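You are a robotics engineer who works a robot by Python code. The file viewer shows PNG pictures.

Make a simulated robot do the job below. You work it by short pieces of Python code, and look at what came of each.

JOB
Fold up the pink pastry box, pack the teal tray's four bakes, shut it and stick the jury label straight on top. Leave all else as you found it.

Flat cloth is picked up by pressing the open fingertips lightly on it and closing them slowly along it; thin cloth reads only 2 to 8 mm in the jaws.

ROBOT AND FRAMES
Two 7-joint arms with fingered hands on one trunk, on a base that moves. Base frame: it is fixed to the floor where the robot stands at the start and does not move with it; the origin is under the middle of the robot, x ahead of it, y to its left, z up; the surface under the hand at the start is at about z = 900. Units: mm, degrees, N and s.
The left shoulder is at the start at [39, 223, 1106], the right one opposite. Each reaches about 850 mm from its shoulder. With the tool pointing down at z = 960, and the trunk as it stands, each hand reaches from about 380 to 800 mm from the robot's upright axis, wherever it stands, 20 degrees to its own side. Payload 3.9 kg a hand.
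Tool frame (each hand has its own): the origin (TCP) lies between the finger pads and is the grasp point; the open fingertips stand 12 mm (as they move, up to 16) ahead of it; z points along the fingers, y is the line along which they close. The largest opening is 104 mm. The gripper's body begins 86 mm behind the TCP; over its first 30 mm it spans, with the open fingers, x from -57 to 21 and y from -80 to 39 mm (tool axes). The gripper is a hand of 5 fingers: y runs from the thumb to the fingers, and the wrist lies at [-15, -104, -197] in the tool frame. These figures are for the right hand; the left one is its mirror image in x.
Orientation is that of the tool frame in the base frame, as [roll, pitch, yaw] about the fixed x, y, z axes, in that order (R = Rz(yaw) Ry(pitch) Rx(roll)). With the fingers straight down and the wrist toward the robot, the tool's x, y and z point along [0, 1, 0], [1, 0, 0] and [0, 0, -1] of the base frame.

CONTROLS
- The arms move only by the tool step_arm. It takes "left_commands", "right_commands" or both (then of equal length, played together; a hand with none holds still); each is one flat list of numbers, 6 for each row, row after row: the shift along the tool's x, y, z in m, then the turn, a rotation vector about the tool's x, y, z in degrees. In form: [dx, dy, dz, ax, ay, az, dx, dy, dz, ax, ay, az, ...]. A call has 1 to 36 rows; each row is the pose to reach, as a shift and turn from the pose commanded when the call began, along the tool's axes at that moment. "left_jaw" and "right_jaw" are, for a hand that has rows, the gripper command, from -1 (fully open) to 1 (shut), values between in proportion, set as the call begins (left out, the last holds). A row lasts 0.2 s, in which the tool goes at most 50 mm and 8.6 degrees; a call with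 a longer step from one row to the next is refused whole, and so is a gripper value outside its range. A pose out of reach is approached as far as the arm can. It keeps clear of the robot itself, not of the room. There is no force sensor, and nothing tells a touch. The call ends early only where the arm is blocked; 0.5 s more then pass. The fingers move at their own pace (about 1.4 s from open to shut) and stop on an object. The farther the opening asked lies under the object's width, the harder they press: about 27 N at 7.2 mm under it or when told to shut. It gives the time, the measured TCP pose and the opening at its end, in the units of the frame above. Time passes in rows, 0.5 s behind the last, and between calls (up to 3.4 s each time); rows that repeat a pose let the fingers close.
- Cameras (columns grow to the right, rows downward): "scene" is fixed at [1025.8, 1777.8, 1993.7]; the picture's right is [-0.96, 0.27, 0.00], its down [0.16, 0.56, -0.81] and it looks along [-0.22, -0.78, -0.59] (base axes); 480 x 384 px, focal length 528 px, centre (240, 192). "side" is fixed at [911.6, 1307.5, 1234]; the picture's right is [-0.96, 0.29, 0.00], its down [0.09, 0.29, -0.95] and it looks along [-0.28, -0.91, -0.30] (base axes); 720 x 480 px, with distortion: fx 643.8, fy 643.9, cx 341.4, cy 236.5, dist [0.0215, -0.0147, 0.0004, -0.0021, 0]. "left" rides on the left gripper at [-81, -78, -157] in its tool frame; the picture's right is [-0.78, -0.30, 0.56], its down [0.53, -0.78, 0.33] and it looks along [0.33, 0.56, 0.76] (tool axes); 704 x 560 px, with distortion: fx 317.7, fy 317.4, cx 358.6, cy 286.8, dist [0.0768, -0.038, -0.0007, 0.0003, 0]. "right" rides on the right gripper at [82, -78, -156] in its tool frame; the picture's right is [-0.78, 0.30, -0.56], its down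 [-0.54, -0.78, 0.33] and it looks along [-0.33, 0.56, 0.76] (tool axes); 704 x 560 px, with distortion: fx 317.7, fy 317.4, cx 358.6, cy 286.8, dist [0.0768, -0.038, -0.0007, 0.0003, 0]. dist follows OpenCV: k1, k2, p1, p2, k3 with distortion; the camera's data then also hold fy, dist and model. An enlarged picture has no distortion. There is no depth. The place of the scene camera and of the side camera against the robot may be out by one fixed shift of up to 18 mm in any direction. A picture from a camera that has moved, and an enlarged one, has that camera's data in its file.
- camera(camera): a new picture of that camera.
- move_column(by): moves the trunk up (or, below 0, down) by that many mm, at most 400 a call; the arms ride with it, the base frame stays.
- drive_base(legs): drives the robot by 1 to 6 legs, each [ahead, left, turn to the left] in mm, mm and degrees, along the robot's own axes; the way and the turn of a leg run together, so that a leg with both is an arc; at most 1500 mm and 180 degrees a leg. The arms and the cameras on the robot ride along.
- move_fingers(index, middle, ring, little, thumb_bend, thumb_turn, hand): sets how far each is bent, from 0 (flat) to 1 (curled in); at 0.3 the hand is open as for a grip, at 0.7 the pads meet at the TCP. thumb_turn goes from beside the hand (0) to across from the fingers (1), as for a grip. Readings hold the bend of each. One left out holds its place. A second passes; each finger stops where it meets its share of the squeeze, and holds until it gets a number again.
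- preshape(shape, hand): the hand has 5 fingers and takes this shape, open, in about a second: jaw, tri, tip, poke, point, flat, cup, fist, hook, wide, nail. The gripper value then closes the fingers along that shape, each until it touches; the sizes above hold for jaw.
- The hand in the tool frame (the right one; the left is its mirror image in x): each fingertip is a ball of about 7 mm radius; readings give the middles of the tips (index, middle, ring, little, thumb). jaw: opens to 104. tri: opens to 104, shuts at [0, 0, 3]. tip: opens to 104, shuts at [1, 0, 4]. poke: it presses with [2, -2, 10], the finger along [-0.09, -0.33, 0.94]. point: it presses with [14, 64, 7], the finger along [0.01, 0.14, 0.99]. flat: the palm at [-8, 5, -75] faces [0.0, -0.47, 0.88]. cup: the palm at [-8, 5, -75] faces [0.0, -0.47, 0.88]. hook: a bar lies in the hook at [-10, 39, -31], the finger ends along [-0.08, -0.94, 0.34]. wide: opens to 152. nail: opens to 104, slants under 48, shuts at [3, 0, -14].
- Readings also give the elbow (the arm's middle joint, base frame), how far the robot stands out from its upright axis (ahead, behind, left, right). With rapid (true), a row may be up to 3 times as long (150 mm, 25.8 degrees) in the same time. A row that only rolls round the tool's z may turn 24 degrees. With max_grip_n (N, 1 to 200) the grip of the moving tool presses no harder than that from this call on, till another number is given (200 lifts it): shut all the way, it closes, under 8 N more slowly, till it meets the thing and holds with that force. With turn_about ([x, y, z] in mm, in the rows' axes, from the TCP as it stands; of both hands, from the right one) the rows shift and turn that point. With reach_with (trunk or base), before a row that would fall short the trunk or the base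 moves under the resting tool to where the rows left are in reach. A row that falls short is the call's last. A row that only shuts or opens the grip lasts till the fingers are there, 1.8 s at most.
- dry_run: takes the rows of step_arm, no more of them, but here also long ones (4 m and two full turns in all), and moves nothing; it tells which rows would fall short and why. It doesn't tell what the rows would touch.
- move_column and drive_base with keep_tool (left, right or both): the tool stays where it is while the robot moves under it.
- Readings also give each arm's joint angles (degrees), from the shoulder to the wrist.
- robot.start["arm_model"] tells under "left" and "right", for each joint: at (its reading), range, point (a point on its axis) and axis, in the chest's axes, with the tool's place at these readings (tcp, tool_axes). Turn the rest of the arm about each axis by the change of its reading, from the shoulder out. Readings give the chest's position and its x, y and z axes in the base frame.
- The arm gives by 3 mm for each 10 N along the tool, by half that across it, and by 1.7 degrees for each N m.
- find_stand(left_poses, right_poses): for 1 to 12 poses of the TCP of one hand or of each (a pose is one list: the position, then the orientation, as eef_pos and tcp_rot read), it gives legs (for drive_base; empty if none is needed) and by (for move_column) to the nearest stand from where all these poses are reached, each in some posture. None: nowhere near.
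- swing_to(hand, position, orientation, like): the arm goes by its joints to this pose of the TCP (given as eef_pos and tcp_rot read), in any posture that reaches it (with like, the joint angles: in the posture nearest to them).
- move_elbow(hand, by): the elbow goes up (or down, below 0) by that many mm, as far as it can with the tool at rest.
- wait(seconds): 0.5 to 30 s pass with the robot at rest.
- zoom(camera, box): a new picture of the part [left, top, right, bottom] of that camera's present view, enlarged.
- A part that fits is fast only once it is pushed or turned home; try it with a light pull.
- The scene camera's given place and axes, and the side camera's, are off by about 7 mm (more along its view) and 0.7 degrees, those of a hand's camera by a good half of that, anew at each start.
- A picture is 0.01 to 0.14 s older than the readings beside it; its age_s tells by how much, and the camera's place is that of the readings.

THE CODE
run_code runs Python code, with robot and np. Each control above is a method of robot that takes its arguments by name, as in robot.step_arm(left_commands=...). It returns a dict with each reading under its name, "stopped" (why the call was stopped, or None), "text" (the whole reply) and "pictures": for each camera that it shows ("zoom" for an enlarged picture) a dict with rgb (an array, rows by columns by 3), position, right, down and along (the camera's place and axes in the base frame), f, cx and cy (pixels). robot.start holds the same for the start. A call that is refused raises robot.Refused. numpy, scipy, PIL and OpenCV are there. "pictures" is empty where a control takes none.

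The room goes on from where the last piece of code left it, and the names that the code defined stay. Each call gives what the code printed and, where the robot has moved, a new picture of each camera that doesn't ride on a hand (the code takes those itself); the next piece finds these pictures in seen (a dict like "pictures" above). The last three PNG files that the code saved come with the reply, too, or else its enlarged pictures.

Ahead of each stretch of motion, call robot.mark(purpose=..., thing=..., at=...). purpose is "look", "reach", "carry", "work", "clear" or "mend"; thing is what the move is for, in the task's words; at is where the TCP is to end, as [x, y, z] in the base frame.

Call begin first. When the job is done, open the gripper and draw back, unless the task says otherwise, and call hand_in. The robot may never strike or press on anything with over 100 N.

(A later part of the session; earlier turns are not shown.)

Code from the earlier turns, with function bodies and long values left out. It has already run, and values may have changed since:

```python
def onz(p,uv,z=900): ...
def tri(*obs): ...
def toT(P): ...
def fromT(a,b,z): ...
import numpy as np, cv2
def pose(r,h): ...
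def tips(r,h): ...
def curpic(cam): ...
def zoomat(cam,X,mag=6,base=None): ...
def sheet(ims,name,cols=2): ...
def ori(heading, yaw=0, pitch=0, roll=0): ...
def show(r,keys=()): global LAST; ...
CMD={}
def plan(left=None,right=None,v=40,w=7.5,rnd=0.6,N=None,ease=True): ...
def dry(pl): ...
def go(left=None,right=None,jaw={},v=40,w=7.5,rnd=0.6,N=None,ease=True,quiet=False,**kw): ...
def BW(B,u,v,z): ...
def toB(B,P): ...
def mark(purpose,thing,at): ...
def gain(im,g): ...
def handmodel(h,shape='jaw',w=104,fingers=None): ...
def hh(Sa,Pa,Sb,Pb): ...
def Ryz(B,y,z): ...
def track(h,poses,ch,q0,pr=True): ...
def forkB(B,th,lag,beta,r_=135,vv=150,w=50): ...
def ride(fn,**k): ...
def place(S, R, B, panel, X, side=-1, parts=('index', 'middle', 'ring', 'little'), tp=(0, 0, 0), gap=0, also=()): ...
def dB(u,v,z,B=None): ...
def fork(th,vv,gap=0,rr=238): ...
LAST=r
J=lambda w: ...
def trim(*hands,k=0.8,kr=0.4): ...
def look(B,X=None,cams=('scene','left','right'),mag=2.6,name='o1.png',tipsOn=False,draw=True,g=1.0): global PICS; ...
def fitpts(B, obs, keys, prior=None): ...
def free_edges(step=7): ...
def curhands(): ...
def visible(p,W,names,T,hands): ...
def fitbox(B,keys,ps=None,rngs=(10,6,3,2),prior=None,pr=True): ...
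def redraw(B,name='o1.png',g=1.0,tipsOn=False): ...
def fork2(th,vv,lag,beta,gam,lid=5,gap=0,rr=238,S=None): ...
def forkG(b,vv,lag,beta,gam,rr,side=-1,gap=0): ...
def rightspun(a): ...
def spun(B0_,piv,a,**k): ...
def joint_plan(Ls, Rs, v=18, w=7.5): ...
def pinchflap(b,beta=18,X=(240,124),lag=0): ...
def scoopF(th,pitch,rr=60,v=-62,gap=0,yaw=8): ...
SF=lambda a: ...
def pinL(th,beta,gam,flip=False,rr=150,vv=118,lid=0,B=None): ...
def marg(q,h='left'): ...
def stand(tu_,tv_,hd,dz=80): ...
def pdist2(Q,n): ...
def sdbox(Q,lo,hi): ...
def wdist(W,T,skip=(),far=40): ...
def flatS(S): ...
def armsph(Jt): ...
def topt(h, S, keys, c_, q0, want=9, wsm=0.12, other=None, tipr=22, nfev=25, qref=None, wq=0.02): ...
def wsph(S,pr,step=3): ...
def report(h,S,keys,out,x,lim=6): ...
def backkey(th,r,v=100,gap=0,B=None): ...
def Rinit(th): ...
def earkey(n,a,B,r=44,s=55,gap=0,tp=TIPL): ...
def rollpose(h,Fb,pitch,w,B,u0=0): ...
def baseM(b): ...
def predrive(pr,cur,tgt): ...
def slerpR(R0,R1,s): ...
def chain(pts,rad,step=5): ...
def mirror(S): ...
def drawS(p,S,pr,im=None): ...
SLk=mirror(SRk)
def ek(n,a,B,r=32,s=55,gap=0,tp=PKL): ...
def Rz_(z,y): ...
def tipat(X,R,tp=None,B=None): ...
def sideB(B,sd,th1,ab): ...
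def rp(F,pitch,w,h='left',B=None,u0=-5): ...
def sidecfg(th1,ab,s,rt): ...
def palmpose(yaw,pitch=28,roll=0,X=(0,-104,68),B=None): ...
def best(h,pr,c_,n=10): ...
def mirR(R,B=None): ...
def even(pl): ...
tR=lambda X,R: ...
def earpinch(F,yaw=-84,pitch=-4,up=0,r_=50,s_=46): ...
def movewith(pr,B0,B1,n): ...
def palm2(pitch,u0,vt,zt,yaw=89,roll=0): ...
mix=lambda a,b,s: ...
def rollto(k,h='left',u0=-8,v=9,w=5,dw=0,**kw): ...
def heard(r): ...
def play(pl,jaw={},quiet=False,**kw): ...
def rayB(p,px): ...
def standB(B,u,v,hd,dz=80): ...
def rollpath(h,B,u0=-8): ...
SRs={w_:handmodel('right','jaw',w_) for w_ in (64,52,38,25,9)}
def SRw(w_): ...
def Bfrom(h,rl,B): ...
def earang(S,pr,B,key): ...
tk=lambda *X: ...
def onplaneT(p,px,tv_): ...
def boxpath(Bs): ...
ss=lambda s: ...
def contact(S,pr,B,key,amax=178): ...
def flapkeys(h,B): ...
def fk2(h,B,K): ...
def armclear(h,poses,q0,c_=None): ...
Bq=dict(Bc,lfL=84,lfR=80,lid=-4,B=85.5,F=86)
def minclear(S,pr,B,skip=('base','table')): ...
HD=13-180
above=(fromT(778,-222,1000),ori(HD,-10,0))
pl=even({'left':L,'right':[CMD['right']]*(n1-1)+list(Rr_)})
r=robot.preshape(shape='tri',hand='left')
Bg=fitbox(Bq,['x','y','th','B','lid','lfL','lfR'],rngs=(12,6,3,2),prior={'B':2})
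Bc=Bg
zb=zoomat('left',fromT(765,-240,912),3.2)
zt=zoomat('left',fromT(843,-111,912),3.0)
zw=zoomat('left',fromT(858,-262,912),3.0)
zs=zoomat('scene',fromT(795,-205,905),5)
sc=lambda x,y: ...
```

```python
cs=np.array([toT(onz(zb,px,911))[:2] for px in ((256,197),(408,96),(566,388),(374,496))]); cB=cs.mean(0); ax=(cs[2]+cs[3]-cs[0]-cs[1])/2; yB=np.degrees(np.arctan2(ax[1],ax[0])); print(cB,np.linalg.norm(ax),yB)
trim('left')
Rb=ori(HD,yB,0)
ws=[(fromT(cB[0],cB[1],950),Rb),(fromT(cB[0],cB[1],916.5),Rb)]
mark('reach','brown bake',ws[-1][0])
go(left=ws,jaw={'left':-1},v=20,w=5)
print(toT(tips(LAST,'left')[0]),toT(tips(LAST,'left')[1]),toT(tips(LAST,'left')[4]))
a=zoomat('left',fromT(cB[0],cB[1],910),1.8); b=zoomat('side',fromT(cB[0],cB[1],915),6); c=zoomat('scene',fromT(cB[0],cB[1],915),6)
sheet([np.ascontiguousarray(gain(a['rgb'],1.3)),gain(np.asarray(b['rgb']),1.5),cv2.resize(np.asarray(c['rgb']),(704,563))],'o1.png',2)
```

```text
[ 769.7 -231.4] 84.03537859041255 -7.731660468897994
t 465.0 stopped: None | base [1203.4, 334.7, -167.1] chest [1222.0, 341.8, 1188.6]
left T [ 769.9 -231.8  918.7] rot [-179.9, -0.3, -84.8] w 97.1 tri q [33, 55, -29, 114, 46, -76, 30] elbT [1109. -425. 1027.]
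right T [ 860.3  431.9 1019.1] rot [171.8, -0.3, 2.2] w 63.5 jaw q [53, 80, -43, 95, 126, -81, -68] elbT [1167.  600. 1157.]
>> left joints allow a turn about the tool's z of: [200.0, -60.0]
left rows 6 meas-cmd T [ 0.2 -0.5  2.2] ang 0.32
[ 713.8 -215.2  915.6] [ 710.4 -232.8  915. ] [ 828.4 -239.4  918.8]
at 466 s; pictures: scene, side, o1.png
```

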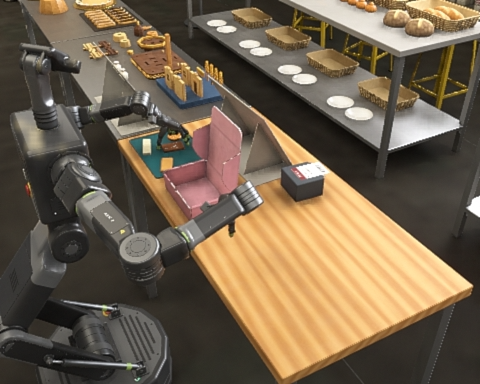

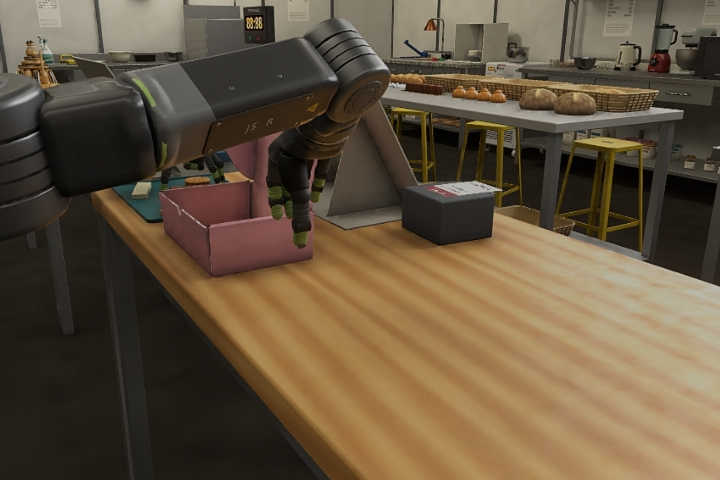

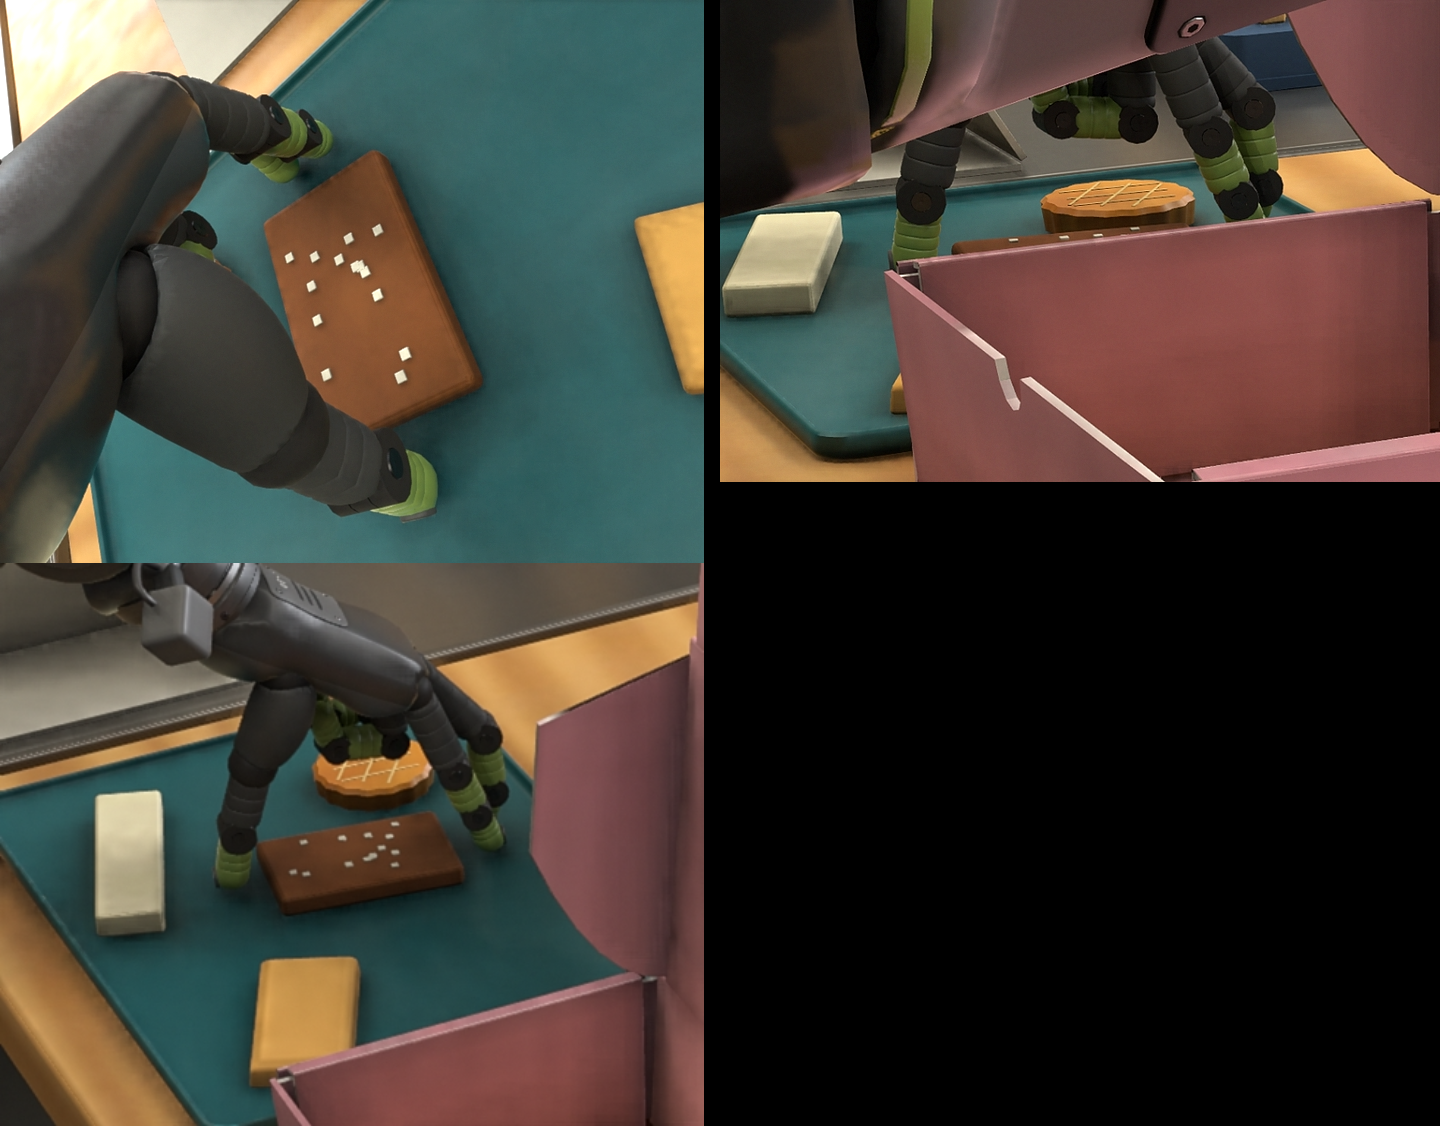

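```python
for nm,a_,b_ in (('sugar1',(423,208),(377,230)),('sugar2',(368,397),(326,374)),('sugar3',(470,396),(401,377)),('sugar4',(300,244),(289,258)),('corner bottom',(577,402),(484,385))):
    o=tri((zb,a_),(a,b_)); print(nm,toT(o[0]),np.round(o[1],2))
print(LAST['left_fingertips'])
```

```text
sugar1 [ 760.3 -212.7  913.4] [0. 0.]
sugar2 [ 789.7 -251.9  913.7] [0.1 0.1]
sugar3 [ 803.5 -230.   911.4] [0.2 0.2]
sugar4 [ 745.8 -247.4  913.1] [0.1 0.1]
corner bottom [ 817.  -210.9  904.8] [0.2 0.2]
[[-8.9, 57.8, 3.0], [9.0, 58.8, 3.6], [25.3, -7.0, -54.7], [36.4, -7.8, -61.9], [-0.4, -59.0, 0.0]]
at 466 s; pictures: none, as the robot has not moved
```

```python
P,R=CMD['left']; dn=(P+[0,0,-3.5],R)
go(left=[dn],N=2,quiet=True)
go(left=[dn],jaw={'left':1},N=2,max_grip_n=7)
print(LAST['left_fingertips'],toT(tips(LAST,'left')[0]),toT(tips(LAST,'left')[4]))
a=zoomat('left',fromT(cB[0],cB[1],910),1.8); c=zoomat('scene',fromT(cB[0],cB[1],915),6)
sheet([np.ascontiguousarray(gain(a['rgb'],1.3)),cv2.resize(np.asarray(c['rgb']),(704,563))],'o1.png',2)
```

```text
left rows 2 meas-cmd T [0.5 0.1 3. ] ang 0.37
t 469.9 stopped: None | base [1203.4, 334.7, -167.1] chest [1222.2, 342.2, 1188.6]
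left T [ 769.5 -231.7  915.6] rot [179.5, -0.2, -84.9] w 90.0 tri q [32, 55, -29, 114, 46, -75, 30] elbT [1115. -425. 1028.]
right T [ 861.6  430.6 1019.3] rot [171.8, -0.3, 2.2] w 63.5 jaw q [53, 80, -43, 95, 126, -81, -68] elbT [1167.  600. 1157.]
>> left joints allow a turn about the tool's z of: [200.0, -60.0]
left rows 2 meas-cmd T [-0.2 -0.4  2.6] ang 0.56
[[-7.8, 52.3, 4.9], [8.1, 49.6, 4.3], [25.3, -7.0, -54.7], [36.4, -7.8, -61.9], [0.8, -51.2, 2.7]] [ 718.7 -216.8  911.1] [ 820.1 -239.6  912.5]
at 470 s; pictures: scene, side, o1.png
```

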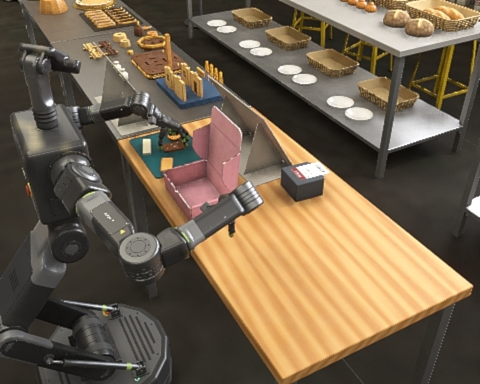

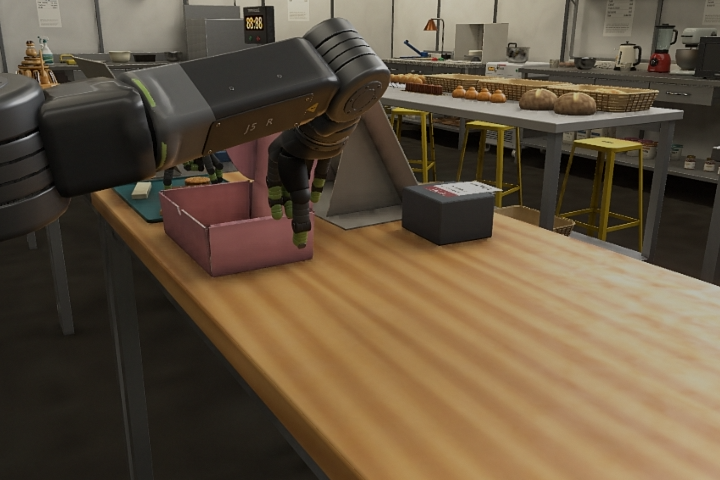

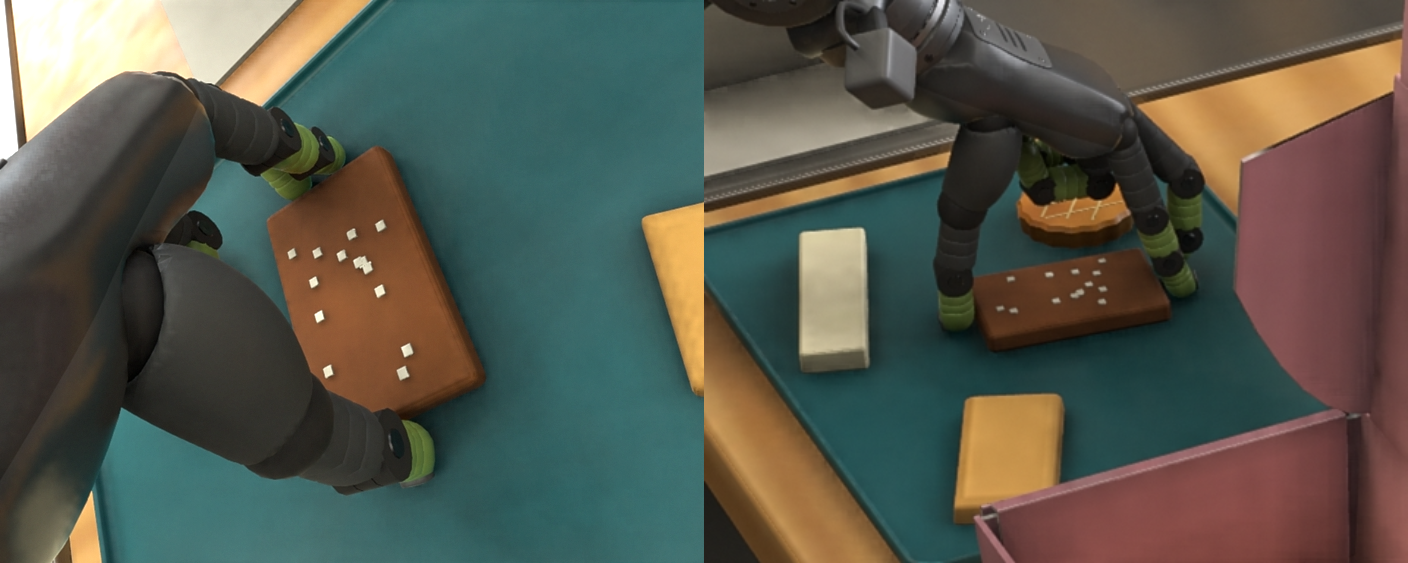

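```python
P,R=CMD['left']; dn=(P+[0,0,-3],R)
go(left=[dn],N=3,max_grip_n=7)
print(LAST['left_fingertips'],toT(tips(LAST,'left')[0]),toT(tips(LAST,'left')[4]))
a=zoomat('left',fromT(cB[0],cB[1],910),1.8); c=zoomat('scene',fromT(cB[0],cB[1],915),6)
sheet([np.ascontiguousarray(gain(a['rgb'],1.3)),cv2.resize(np.asarray(c['rgb']),(704,563))],'o1.png',2)
```

```text
t 471.1 stopped: None | base [1203.4, 334.7, -167.1] chest [1223.5, 342.8, 1189.3]
left T [ 769.9 -231.6  915.1] rot [179.7, -0.3, -84.8] w 84.6 tri q [32, 55, -29, 114, 46, -75, 30] elbT [1111. -428. 1032.]
right T [ 862.2  430.7 1019.4] rot [171.8, -0.3, 2.2] w 63.5 jaw q [53, 80, -43, 95, 126, -81, -68] elbT [1167.  600. 1157.]
>> left joints allow a turn about the tool's z of: [200.0, -60.0]
left rows 3 meas-cmd T [ 0.3 -0.3  5.1] ang 0.43
[[-8.7, 51.7, 5.1], [7.6, 46.9, 3.3], [25.3, -7.0, -59.9], [36.3, -7.5, -65.7], [0.3, -48.1, 3.2]] [ 719.9 -216.   910.2] [ 817.5 -238.5  911.6]
at 471 s; pictures: scene, side, o1.png
```

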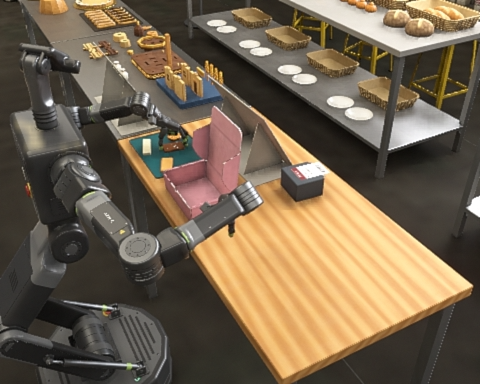

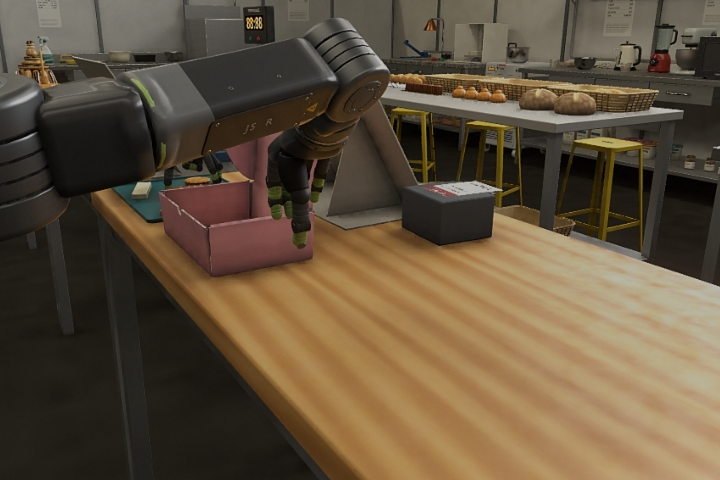

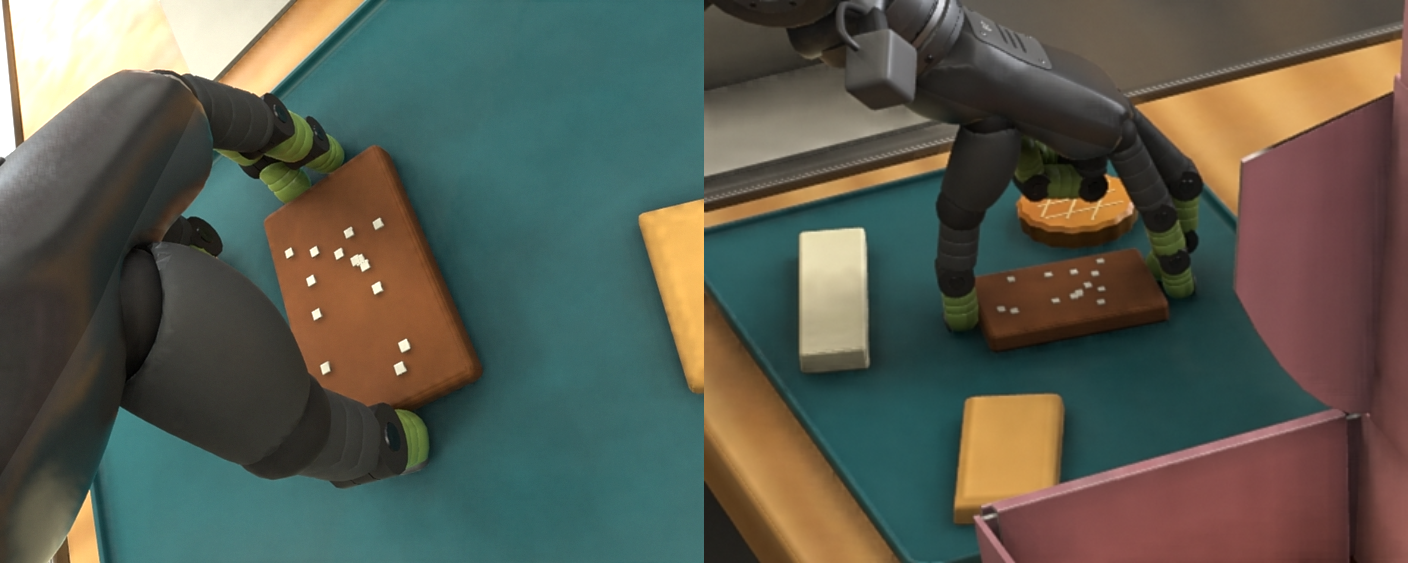

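```python
P,R=CMD['left']
mark('carry','brown bake',BW(Bc,-3,-83,16))
pl={'left':[(P+[0,0,z],R) for z in (2,3.5,4,4,8,16,28,42,52)]}
play(pl,max_grip_n=7)
print(LAST['left_fingertips'])
a=zoomat('left',pose(LAST,'left')[0],1.8); c=zoomat('scene',pose(LAST,'left')[0],6); b=zoomat('side',pose(LAST,'left')[0],6)
sheet([np.ascontiguousarray(gain(a['rgb'],1.3)),cv2.resize(np.asarray(c['rgb']),(704,563)),gain(np.asarray(b['rgb']),1.5)],'o1.png',2)
```

```text
t 473.4 stopped: None | base [1203.4, 334.7, -167.1] chest [1223.7, 342.0, 1189.1]
left T [ 771.8 -231.2  961.5] rot [179.9, -0.2, -84.7] w 78.2 tri q [38, 55, -27, 116, 51, -82, 30] elbT [1095. -430. 1043.]
right T [ 861.4  430.4 1019.3] rot [171.8, -0.3, 2.2] w 63.5 jaw q [53, 80, -43, 95, 126, -81, -68] elbT [1167.  600. 1157.]
>> left joints allow a turn about the tool's z of: [200.0, -130.0]
left rows 9 meas-cmd T [ 2.1  0.1 -0.5] ang 0.23
[[-8.7, 46.1, 4.8], [8.1, 41.7, 3.9], [25.6, -3.4, -65.8], [36.9, -4.6, -70.1], [-0.7, -43.2, 4.1]]
at 473 s; pictures: scene, side, o1.png
```

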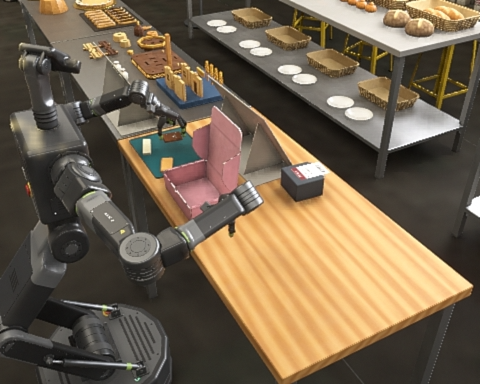

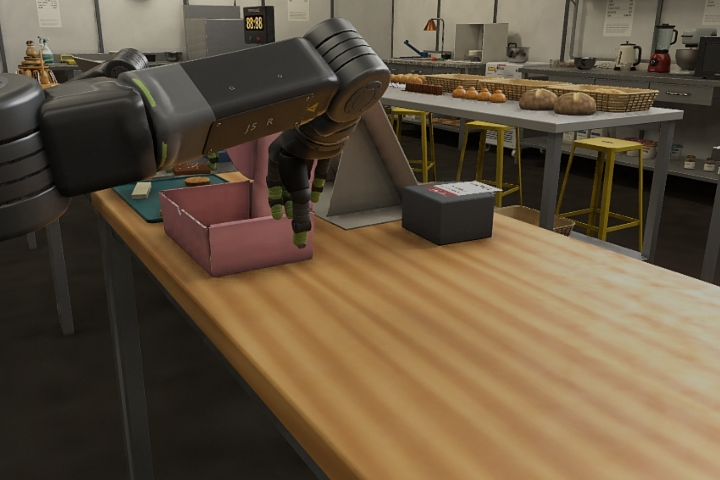

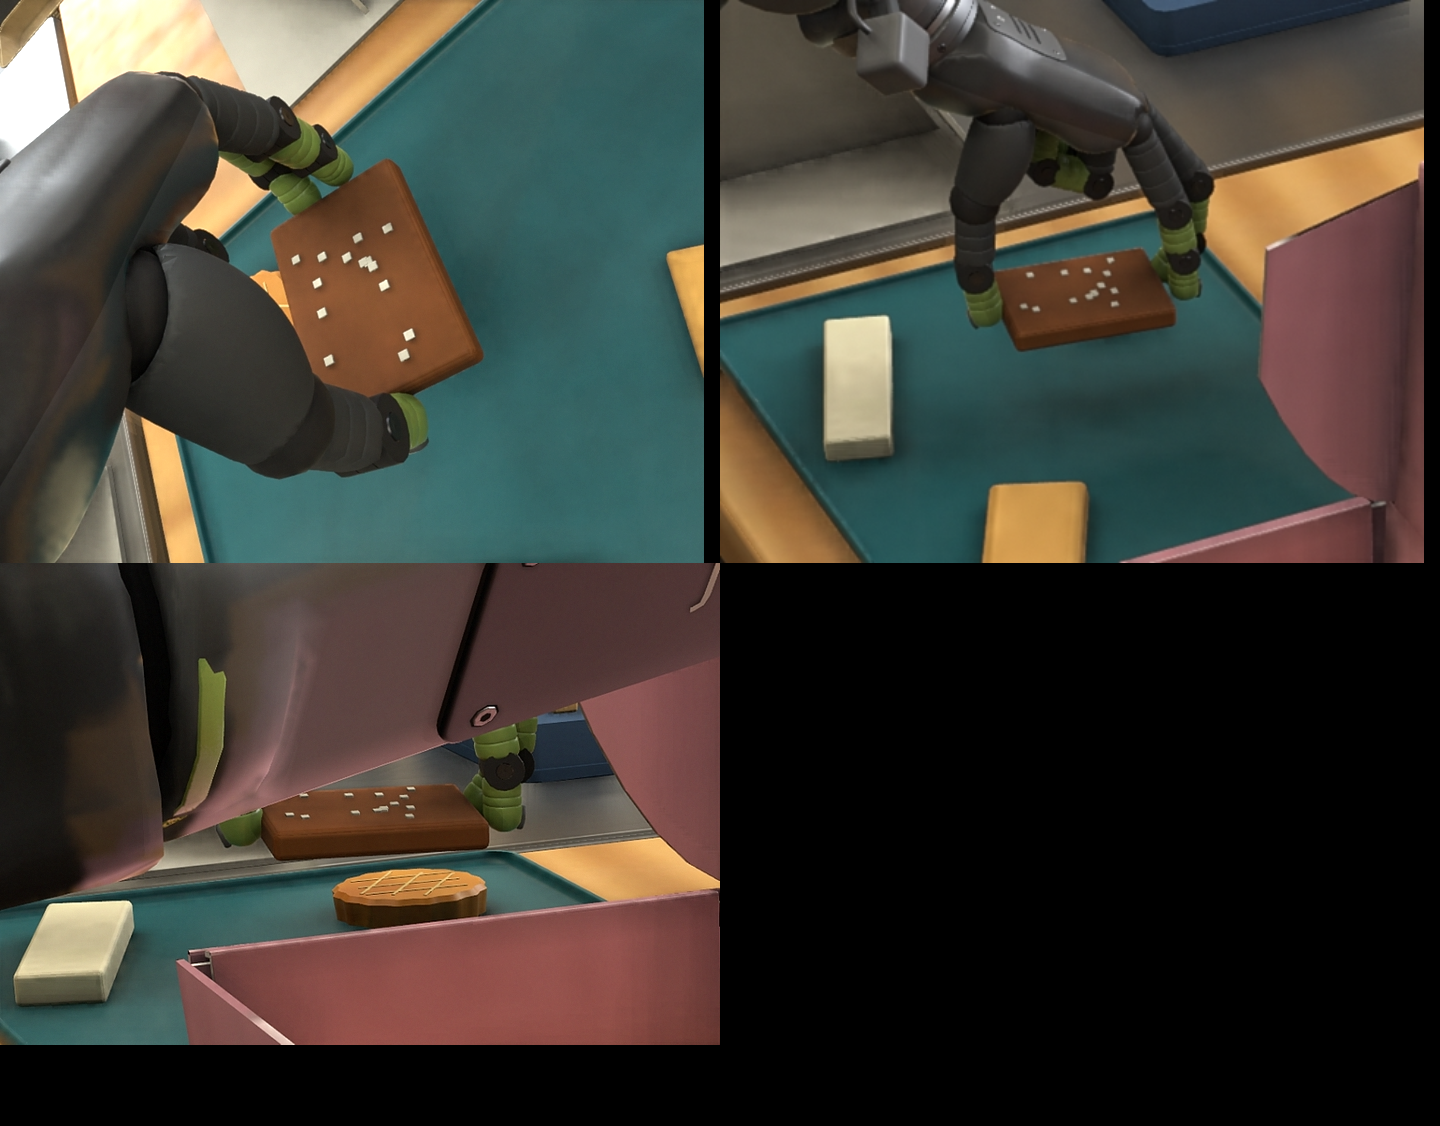

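```python
P,R=CMD['left']
play({'left':[(P+[0,0,z],R) for z in (4,12,22)]},max_grip_n=2.5)
print(LAST['left_fingertips'])
a2=zoomat('left',pose(LAST,'left')[0],1.8); c=zoomat('scene',pose(LAST,'left')[0],6)
sheet([np.ascontiguousarray(gain(a2['rgb'],1.3)),cv2.resize(np.asarray(c['rgb']),(704,563))],'o1.png',2)
```

```text
t 474.5 stopped: None | base [1203.4, 334.7, -167.1] chest [1223.7, 342.0, 1189.1]
left T [ 770.5 -232.2  984.2] rot [-180.0, -0.2, -84.7] w 76.6 tri q [42, 55, -27, 116, 53, -85, 30] elbT [1090. -428. 1049.]
right T [ 861.4  430.4 1019.3] rot [171.8, -0.3, 2.2] w 63.5 jaw q [53, 80, -43, 95, 126, -81, -68] elbT [1167.  600. 1157.]
>> left joints allow a turn about the tool's z of: [190.0, -140.0]
left rows 3 meas-cmd T [ 0.9 -0.8  0.2] ang 0.2
[[-8.8, 47.5, 4.7], [8.1, 41.7, 3.9], [24.4, -6.2, -61.7], [37.3, -6.5, -67.0], [-0.1, -44.5, 2.4]]
at 475 s; pictures: scene, side, o1.png
```

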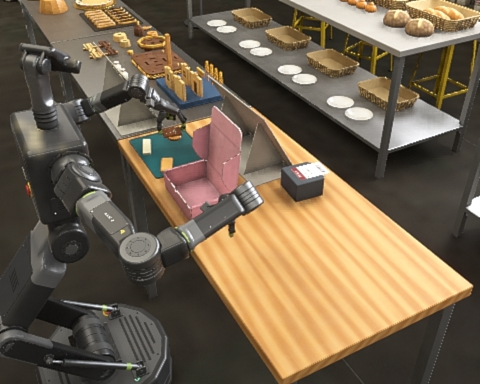

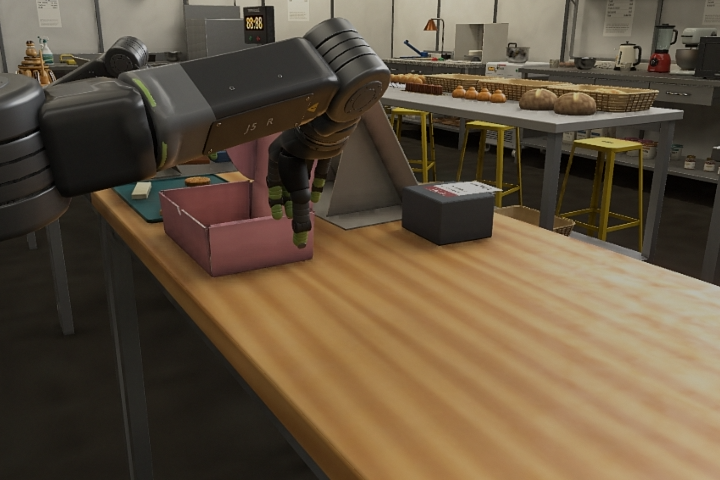

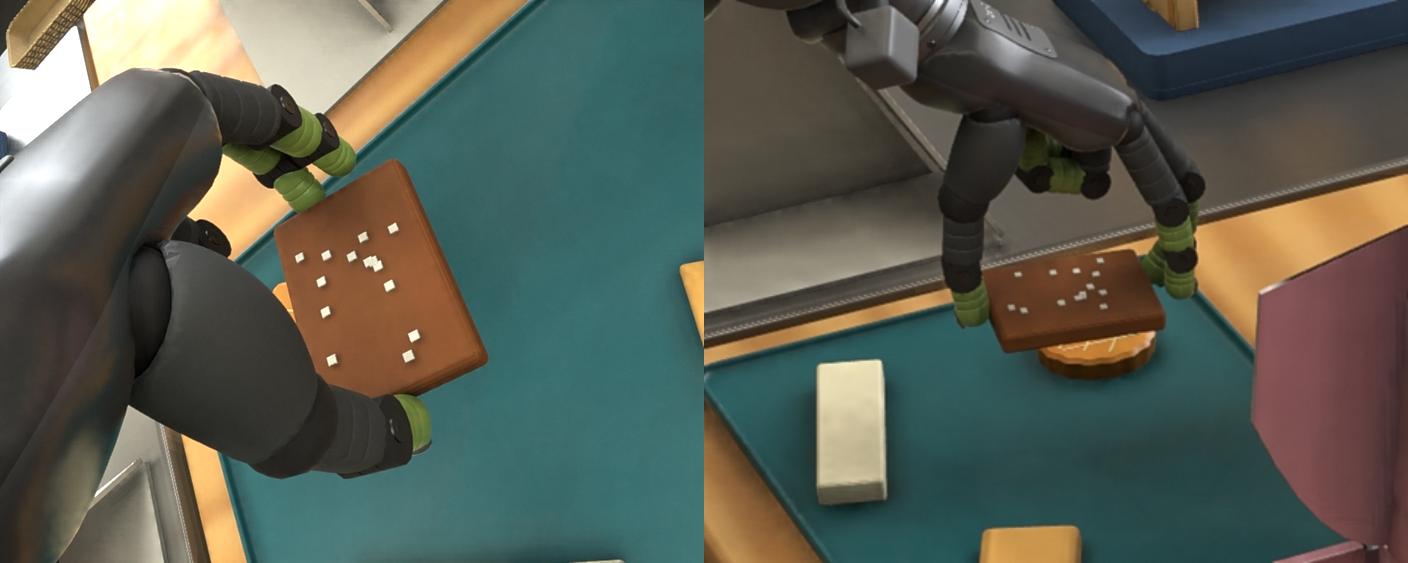

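```python
def trimodel(w_):
    S=dict(handmodel('left','jaw',w_)); S['ring']=SLk['ring']; S['little']=SLk['little']; return S
print(SLk.keys())
Rp=ori(Bc['th'],0,0)
def topath(u,v,z0=15.5,Rp=Rp):
    return [(BW(Bc,-58,205,108),slerpR(CMD['left'][1],Rp,0.6)),(BW(Bc,-58,min(60,v+60),108),Rp),(BW(Bc,u-4,v+3,100),Rp),(BW(Bc,u,v,60),Rp),(BW(Bc,u,v,z0+6),Rp)]
ws=topath(-3,-82); ST=trimodel(76)
pl=plan(left=ws,v=26,w=6,rnd=0.5)
for pr in pl['left']: print(toB(Bc,pr[0]).round(),minclear(ST,pr,Bc),round(hh(ST,pr,SRs[64],pose(LAST,'right'))[0]))
d_=dry(pl)
```

```text
dict_keys(['index', 'middle', 'ring', 'little', 'thumb', 'palm', 'wrist', 'cam'])
[ 42. 361.  85.] ('', 30) 511
[ 30. 341.  88.] ('', 30) 493
[ 16. 320.  91.] ('', 30) 473
[  2. 299.  94.] ('', 30) 453
[-12. 277.  97.] ('', 30) 435
[-25. 256. 101.] ('', 30) 417
[-39. 234. 104.] ('', 30) 400
[-53. 213. 107.] ('', 30) 383
[-58. 189. 108.] ('', 30) 362
[-58. 163. 108.] ('', 30) 339
[-58. 137. 108.] ('index/OL', 18.6) 316
[-58. 111. 108.] ('middle/TL', 18.5) 293
[-58.  86. 108.] ('thumb/F', 25.1) 269
[-58.  60. 108.] ('thumb/F', 25.1) 246
[-58.  34. 108.] ('thumb/F', 25.1) 222
[-58.   9. 108.] ('thumb/F', 25.2) 200
[-57. -17. 108.] ('thumb/F', 24.4) 178
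[-44. -37. 106.] ('thumb/F', 17.8) 154
[-27. -56. 103.] ('thumb/F', 17.5) 130
[-11. -74.  99.] ('thumb/F', 25.0) 107
[ -5. -81.  79.] ('palm/lfR', 20.8) 92
[ -3. -82.  54.] ('index/TR', 18.6) 83
[ -3. -82.  30.] ('index/TR', 17.9) 80
[ -3. -82.  22.] ('index/TR', 17.9) 78
DRY every row is in reach
left fingertips at the last pose, as now bent (base frame): [[706.0, 396.0, 914.0], [716.0, 381.0, 915.0], [766.0, 375.0, 981.0], [770.0, 363.0, 986.0], [798.0, 407.0, 916.0]]
at 475 s; pictures: scene, side
```

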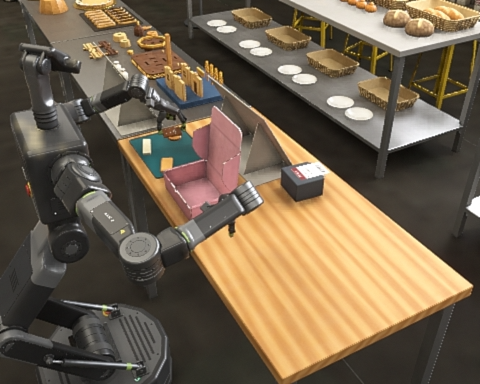

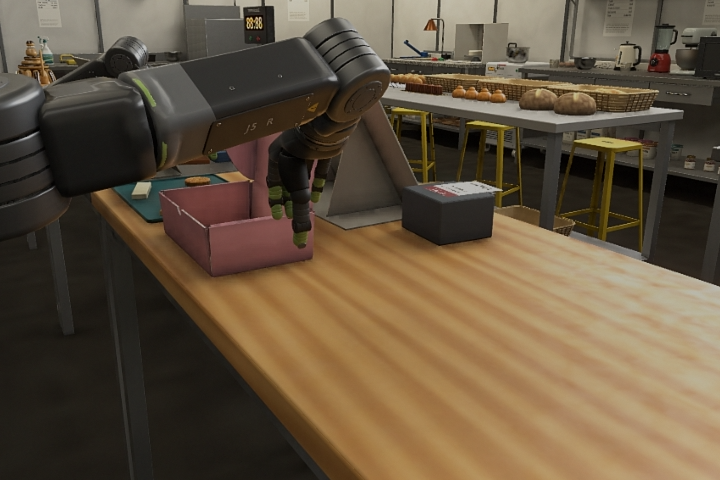

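```python
ws=topath(-3,-77); pl=plan(left=ws,v=26,w=6,rnd=0.5)
play(pl)
print(toB(Bc,pose(LAST,'left')[0]),LAST['left_fingertips'])
a2=zoomat('left',pose(LAST,'left')[0],1.8); look(Bc,cams=('scene','left','right'),draw=True)
sheet([np.ascontiguousarray(gain(a2['rgb'],1.3))],'o2.png',1)
```

```text
t 479.8 stopped: None | base [1203.4, 334.7, -167.1] chest [1221.5, 346.8, 1189.2]
left T [824.  213.4 920.2] rot [-179.9, -0.5, -77.5] w 75.4 tri q [83, -6, -95, 90, 45, -92, 98] elbT [ 911. -106. 1141.]
right T [ 860.6  431.4 1018.9] rot [171.8, -0.4, 2.2] w 63.5 jaw q [56, 81, -48, 95, 127, -80, -68] elbT [1168.  604. 1162.]
>> left joints allow a turn about the tool's z of: [160.0, -50.0]
left rows 24 meas-cmd T [-0.3  0.1 -1.3] ang 0.52
[ -2.7 -77.1  20.2] [[-8.8, 47.5, 4.7], [8.4, 40.5, 4.4], [25.5, -6.4, -60.0], [36.0, -7.4, -65.7], [0.0, -44.4, 2.8]]
at 480 s; pictures: scene, side, o1.png, o2.png
```

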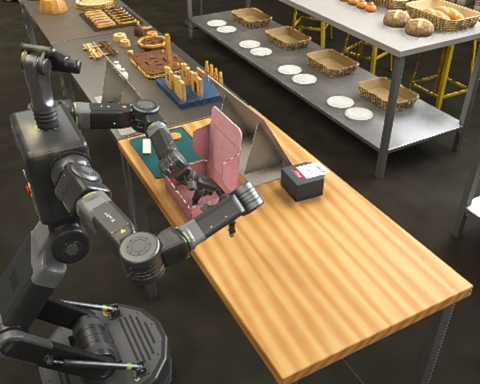

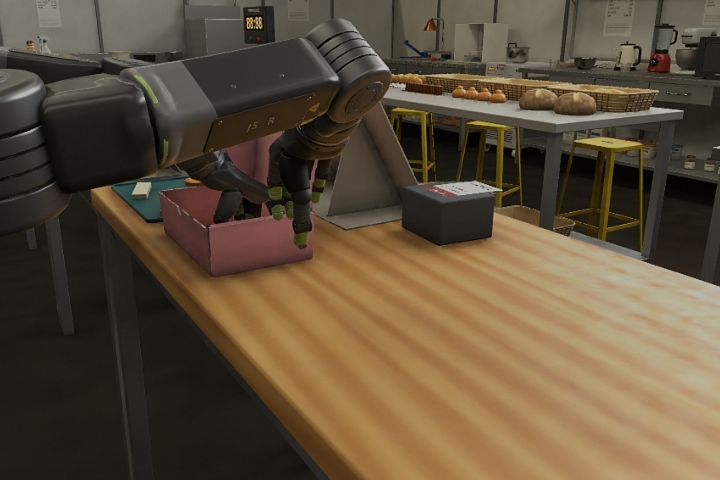

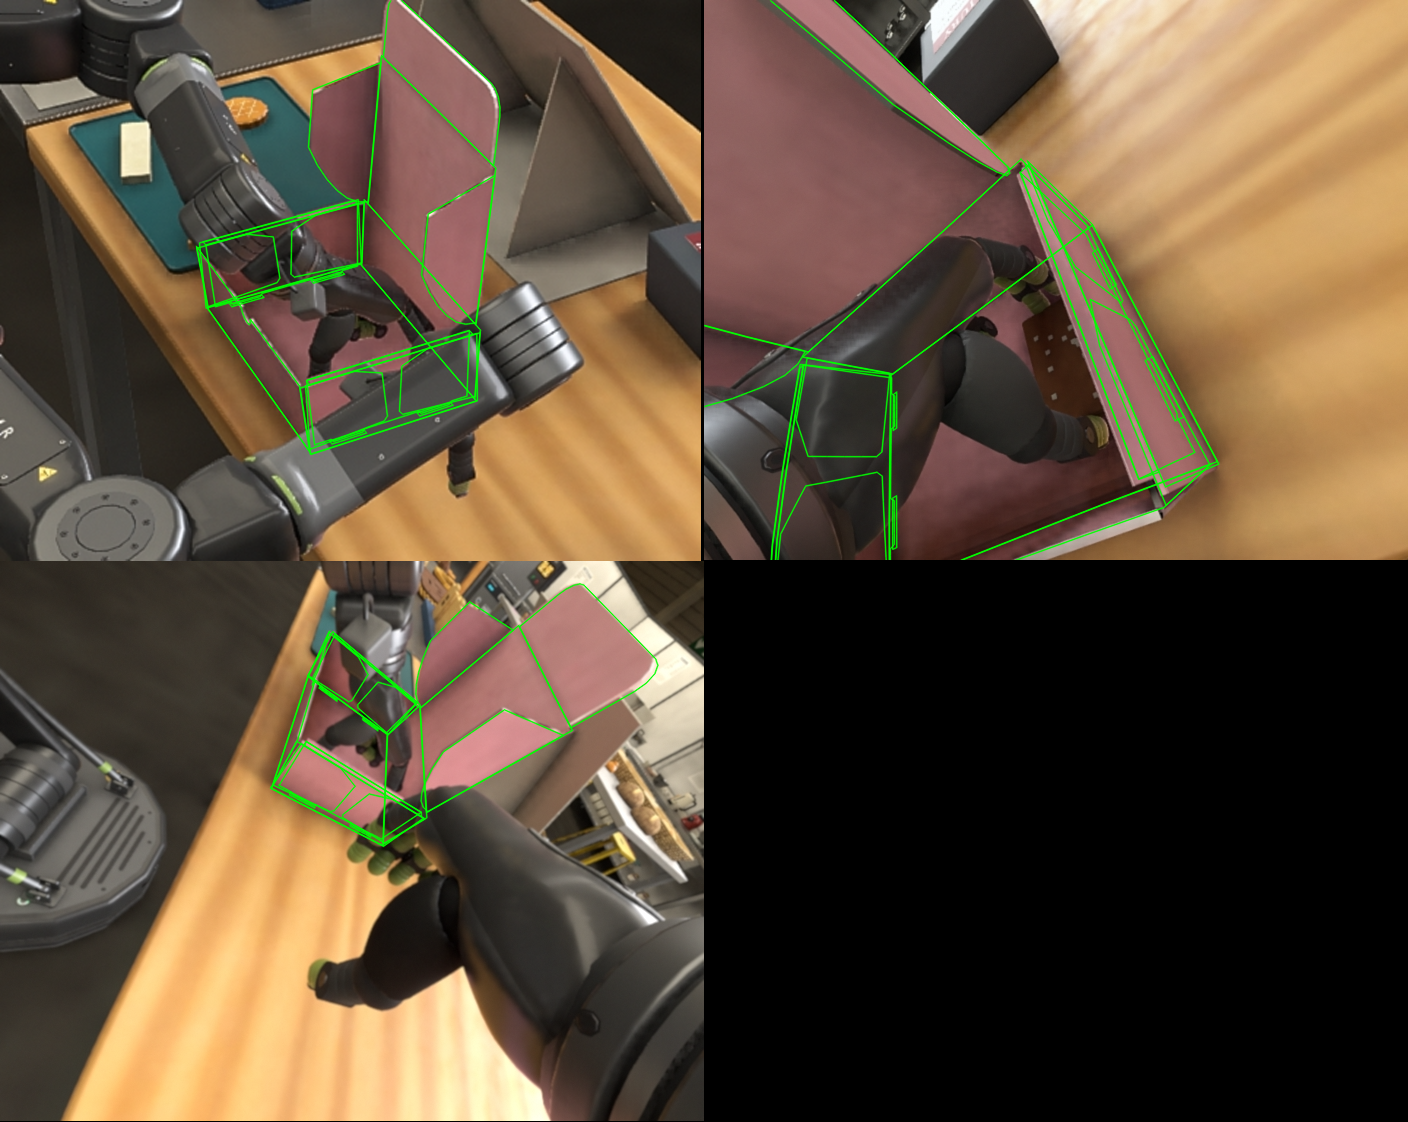

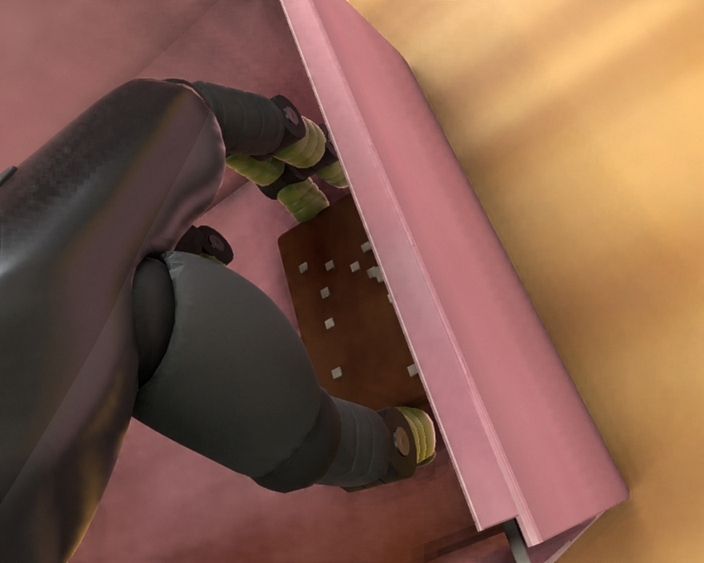

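```python
P,R=CMD['left']; dn=(P+dB(0,-4,-4.5),R)
go(left=[dn],N=2,quiet=True)
mark('clear','brown bake',dn[0]+[0,0,90])
go(left=[dn],jaw={'left':J(92)},N=2,quiet=True); print(LAST['left_width'])
cT=np.array([733.,-305.]); Rt=ori(HD,8,0)
wl=[(BW(Bc,-4,-80,70),Rp),(BW(Bc,-14,-66,106),Rp),(BW(Bc,-50,10,112),Rp)]
go(left=wl,v=26,w=6)
a2=zoomat('left',BW(Bc,-3,-81,10),2.5); c=zoomat('scene',BW(Bc,-3,-40,10),6)
sheet([np.ascontiguousarray(gain(a2['rgb'],1.6)),cv2.resize(np.asarray(c['rgb']),(704,563))],'o1.png',2)
```

```text
left rows 2 meas-cmd T [ 0.2  0.5 -1.9] ang 0.52
left rows 2 meas-cmd T [-0.2 -0.6 -2.6] ang 0.55
90.4
t 484.4 stopped: None | base [1203.4, 334.7, -167.1] chest [1220.7, 344.6, 1190.6]
left T [ 871.9  125.8 1009.5] rot [-180.0, -0.3, -77.6] w 90.0 tri q [94, 8, -89, 115, 57, -101, 104] elbT [ 902. -188. 1202.]
right T [ 860.7  431.5 1019. ] rot [171.8, -0.4, 2.2] w 63.5 jaw q [56, 81, -48, 95, 127, -80, -68] elbT [1167.  603. 1162.]
>> left joints allow a turn about the tool's z of: [250.0, -90.0]
left rows 9 meas-cmd T [ 1.6 -0.1 -2.5] ang 0.3
at 484 s; pictures: scene, side, o1.png
```

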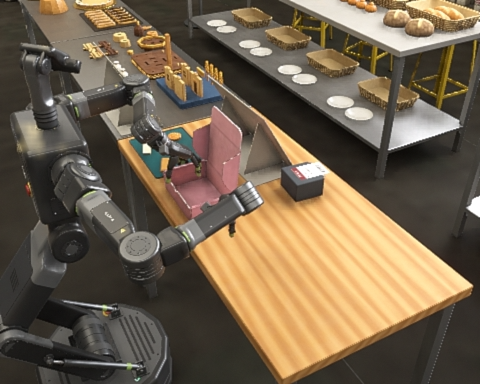

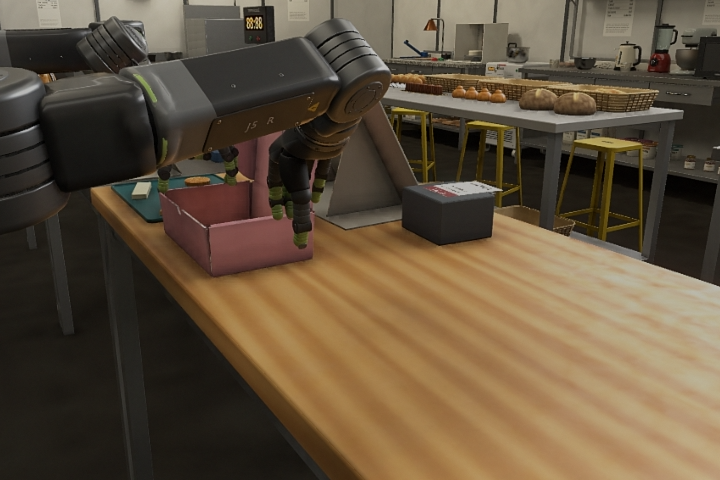

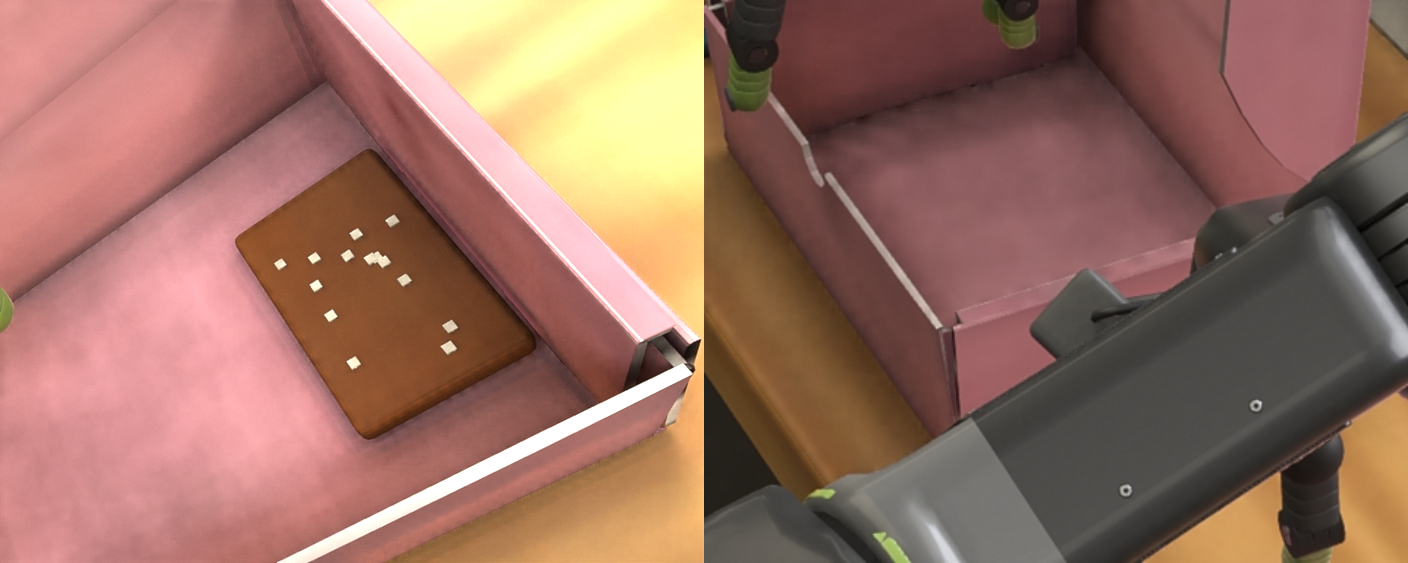

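```python
cs=np.array([toB(Bc,onz(a2,px,911)) for px in ((232,241),(370,146),(537,339),(368,437))]); print(cs.round(1), np.linalg.norm(cs[0]-cs[3]),np.linalg.norm(cs[1]-cs[2]),np.linalg.norm(cs[0]-cs[1]))
s1,s3=onz(a2,(392,220),912.5),onz(a2,(449,347),912.5); print('sugar dist now',np.linalg.norm(s1-s3),'before',np.linalg.norm(onz(zb,(423,208),913)-onz(zb,(470,396),913)))
pts=np.array([toT(onz(zb,px,915))[:2] for px in ((145,236),(190,258),(213,320),(195,385),(110,248))])
A_=np.c_[2*pts,np.ones(len(pts))]; s_=np.linalg.lstsq(A_,(pts**2).sum(1),rcond=None)[0]; print('tart',s_[:2],np.sqrt(s_[2]+s_[0]**2+s_[1]**2))
```

```text
[[  36.7  -53.9   11. ]
 [  37.9 -108.4   11. ]
 [ -46.  -109.5   11. ]
 [ -48.   -57.1   11. ]] 84.77015919347015 83.92623503022473 54.54575020658556
sugar dist now 46.25803167780503 before 46.62762093211464
tart [ 733.7 -304.7] 27.194161951576092
at 484 s; pictures: none, as the robot has not moved
```

```python
cT=s_[:2]; Rt=ori(HD,6,0)
wl=[(BW(Bc,-56,190,112),Rp),(fromT(cT[0]+12,cT[1]+25,1000),Rt),(fromT(cT[0],cT[1],960),Rt),(fromT(cT[0],cT[1],932),Rt)]
pl=plan(left=wl,v=34,w=6,rnd=0.5); d_=dry(pl)
print([round(minclear(trimodel(90),pr,Bc)[1]) for pr in pl['left'][:9]], armclear('left',pl['left'][-8::2],[44,55,-27,118,55,-87,30]))
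if 'every row' in d_['text']:
    mark('reach','round tart on the teal tray',fromT(cT[0],cT[1],916))
    play(pl,jaw={'left':J(72)},max_grip_n=30)
    a=zoomat('left',fromT(cT[0],cT[1],912),2.2); c=zoomat('scene',fromT(cT[0]+40,cT[1],950),4)
    sheet([np.ascontiguousarray(gain(a['rgb'],1.3)),cv2.resize(np.asarray(c['rgb']),(704,563))],'o1.png',2)
    print(LAST['left_fingertips'])
```

```text
DRY every row is in reach
left fingertips at the last pose, as now bent (base frame): [[731.0, -141.0, 928.0], [736.0, -158.0, 930.0], [798.0, -152.0, 988.0], [803.0, -164.0, 995.0], [835.0, -115.0, 929.0]]
[29, 30, 24, 19, 30, 30, 30, 30, 30] [[240, 532, 77], [207, 549, 66], [177, 569, 34], [168, 568, 24]]
t 488.3 stopped: None | base [1203.4, 334.7, -167.1] chest [1222.0, 342.8, 1187.2]
left T [ 735.5 -306.4  932.4] rot [-180.0, -0.2, -71.3] w 73.0 tri q [86, 70, -92, 105, 58, -56, 51] elbT [1098. -469. 1170.]
right T [ 860.5  432.4 1019.8] rot [171.8, -0.3, 2.2] w 63.5 jaw q [57, 81, -47, 95, 127, -81, -68] elbT [1169.  601. 1156.]
>> left joints allow a turn about the tool's z of: [180.0, -150.0]
left rows 17 meas-cmd T [ 1.8 -1.7  0.4] ang 0.36
[[-8.8, 43.0, 4.1], [9.1, 43.6, 4.3], [24.2, -7.3, -54.9], [37.4, -7.5, -62.4], [0.3, -44.4, 2.4]]
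at 488 s; pictures: scene, side, o1.png
```

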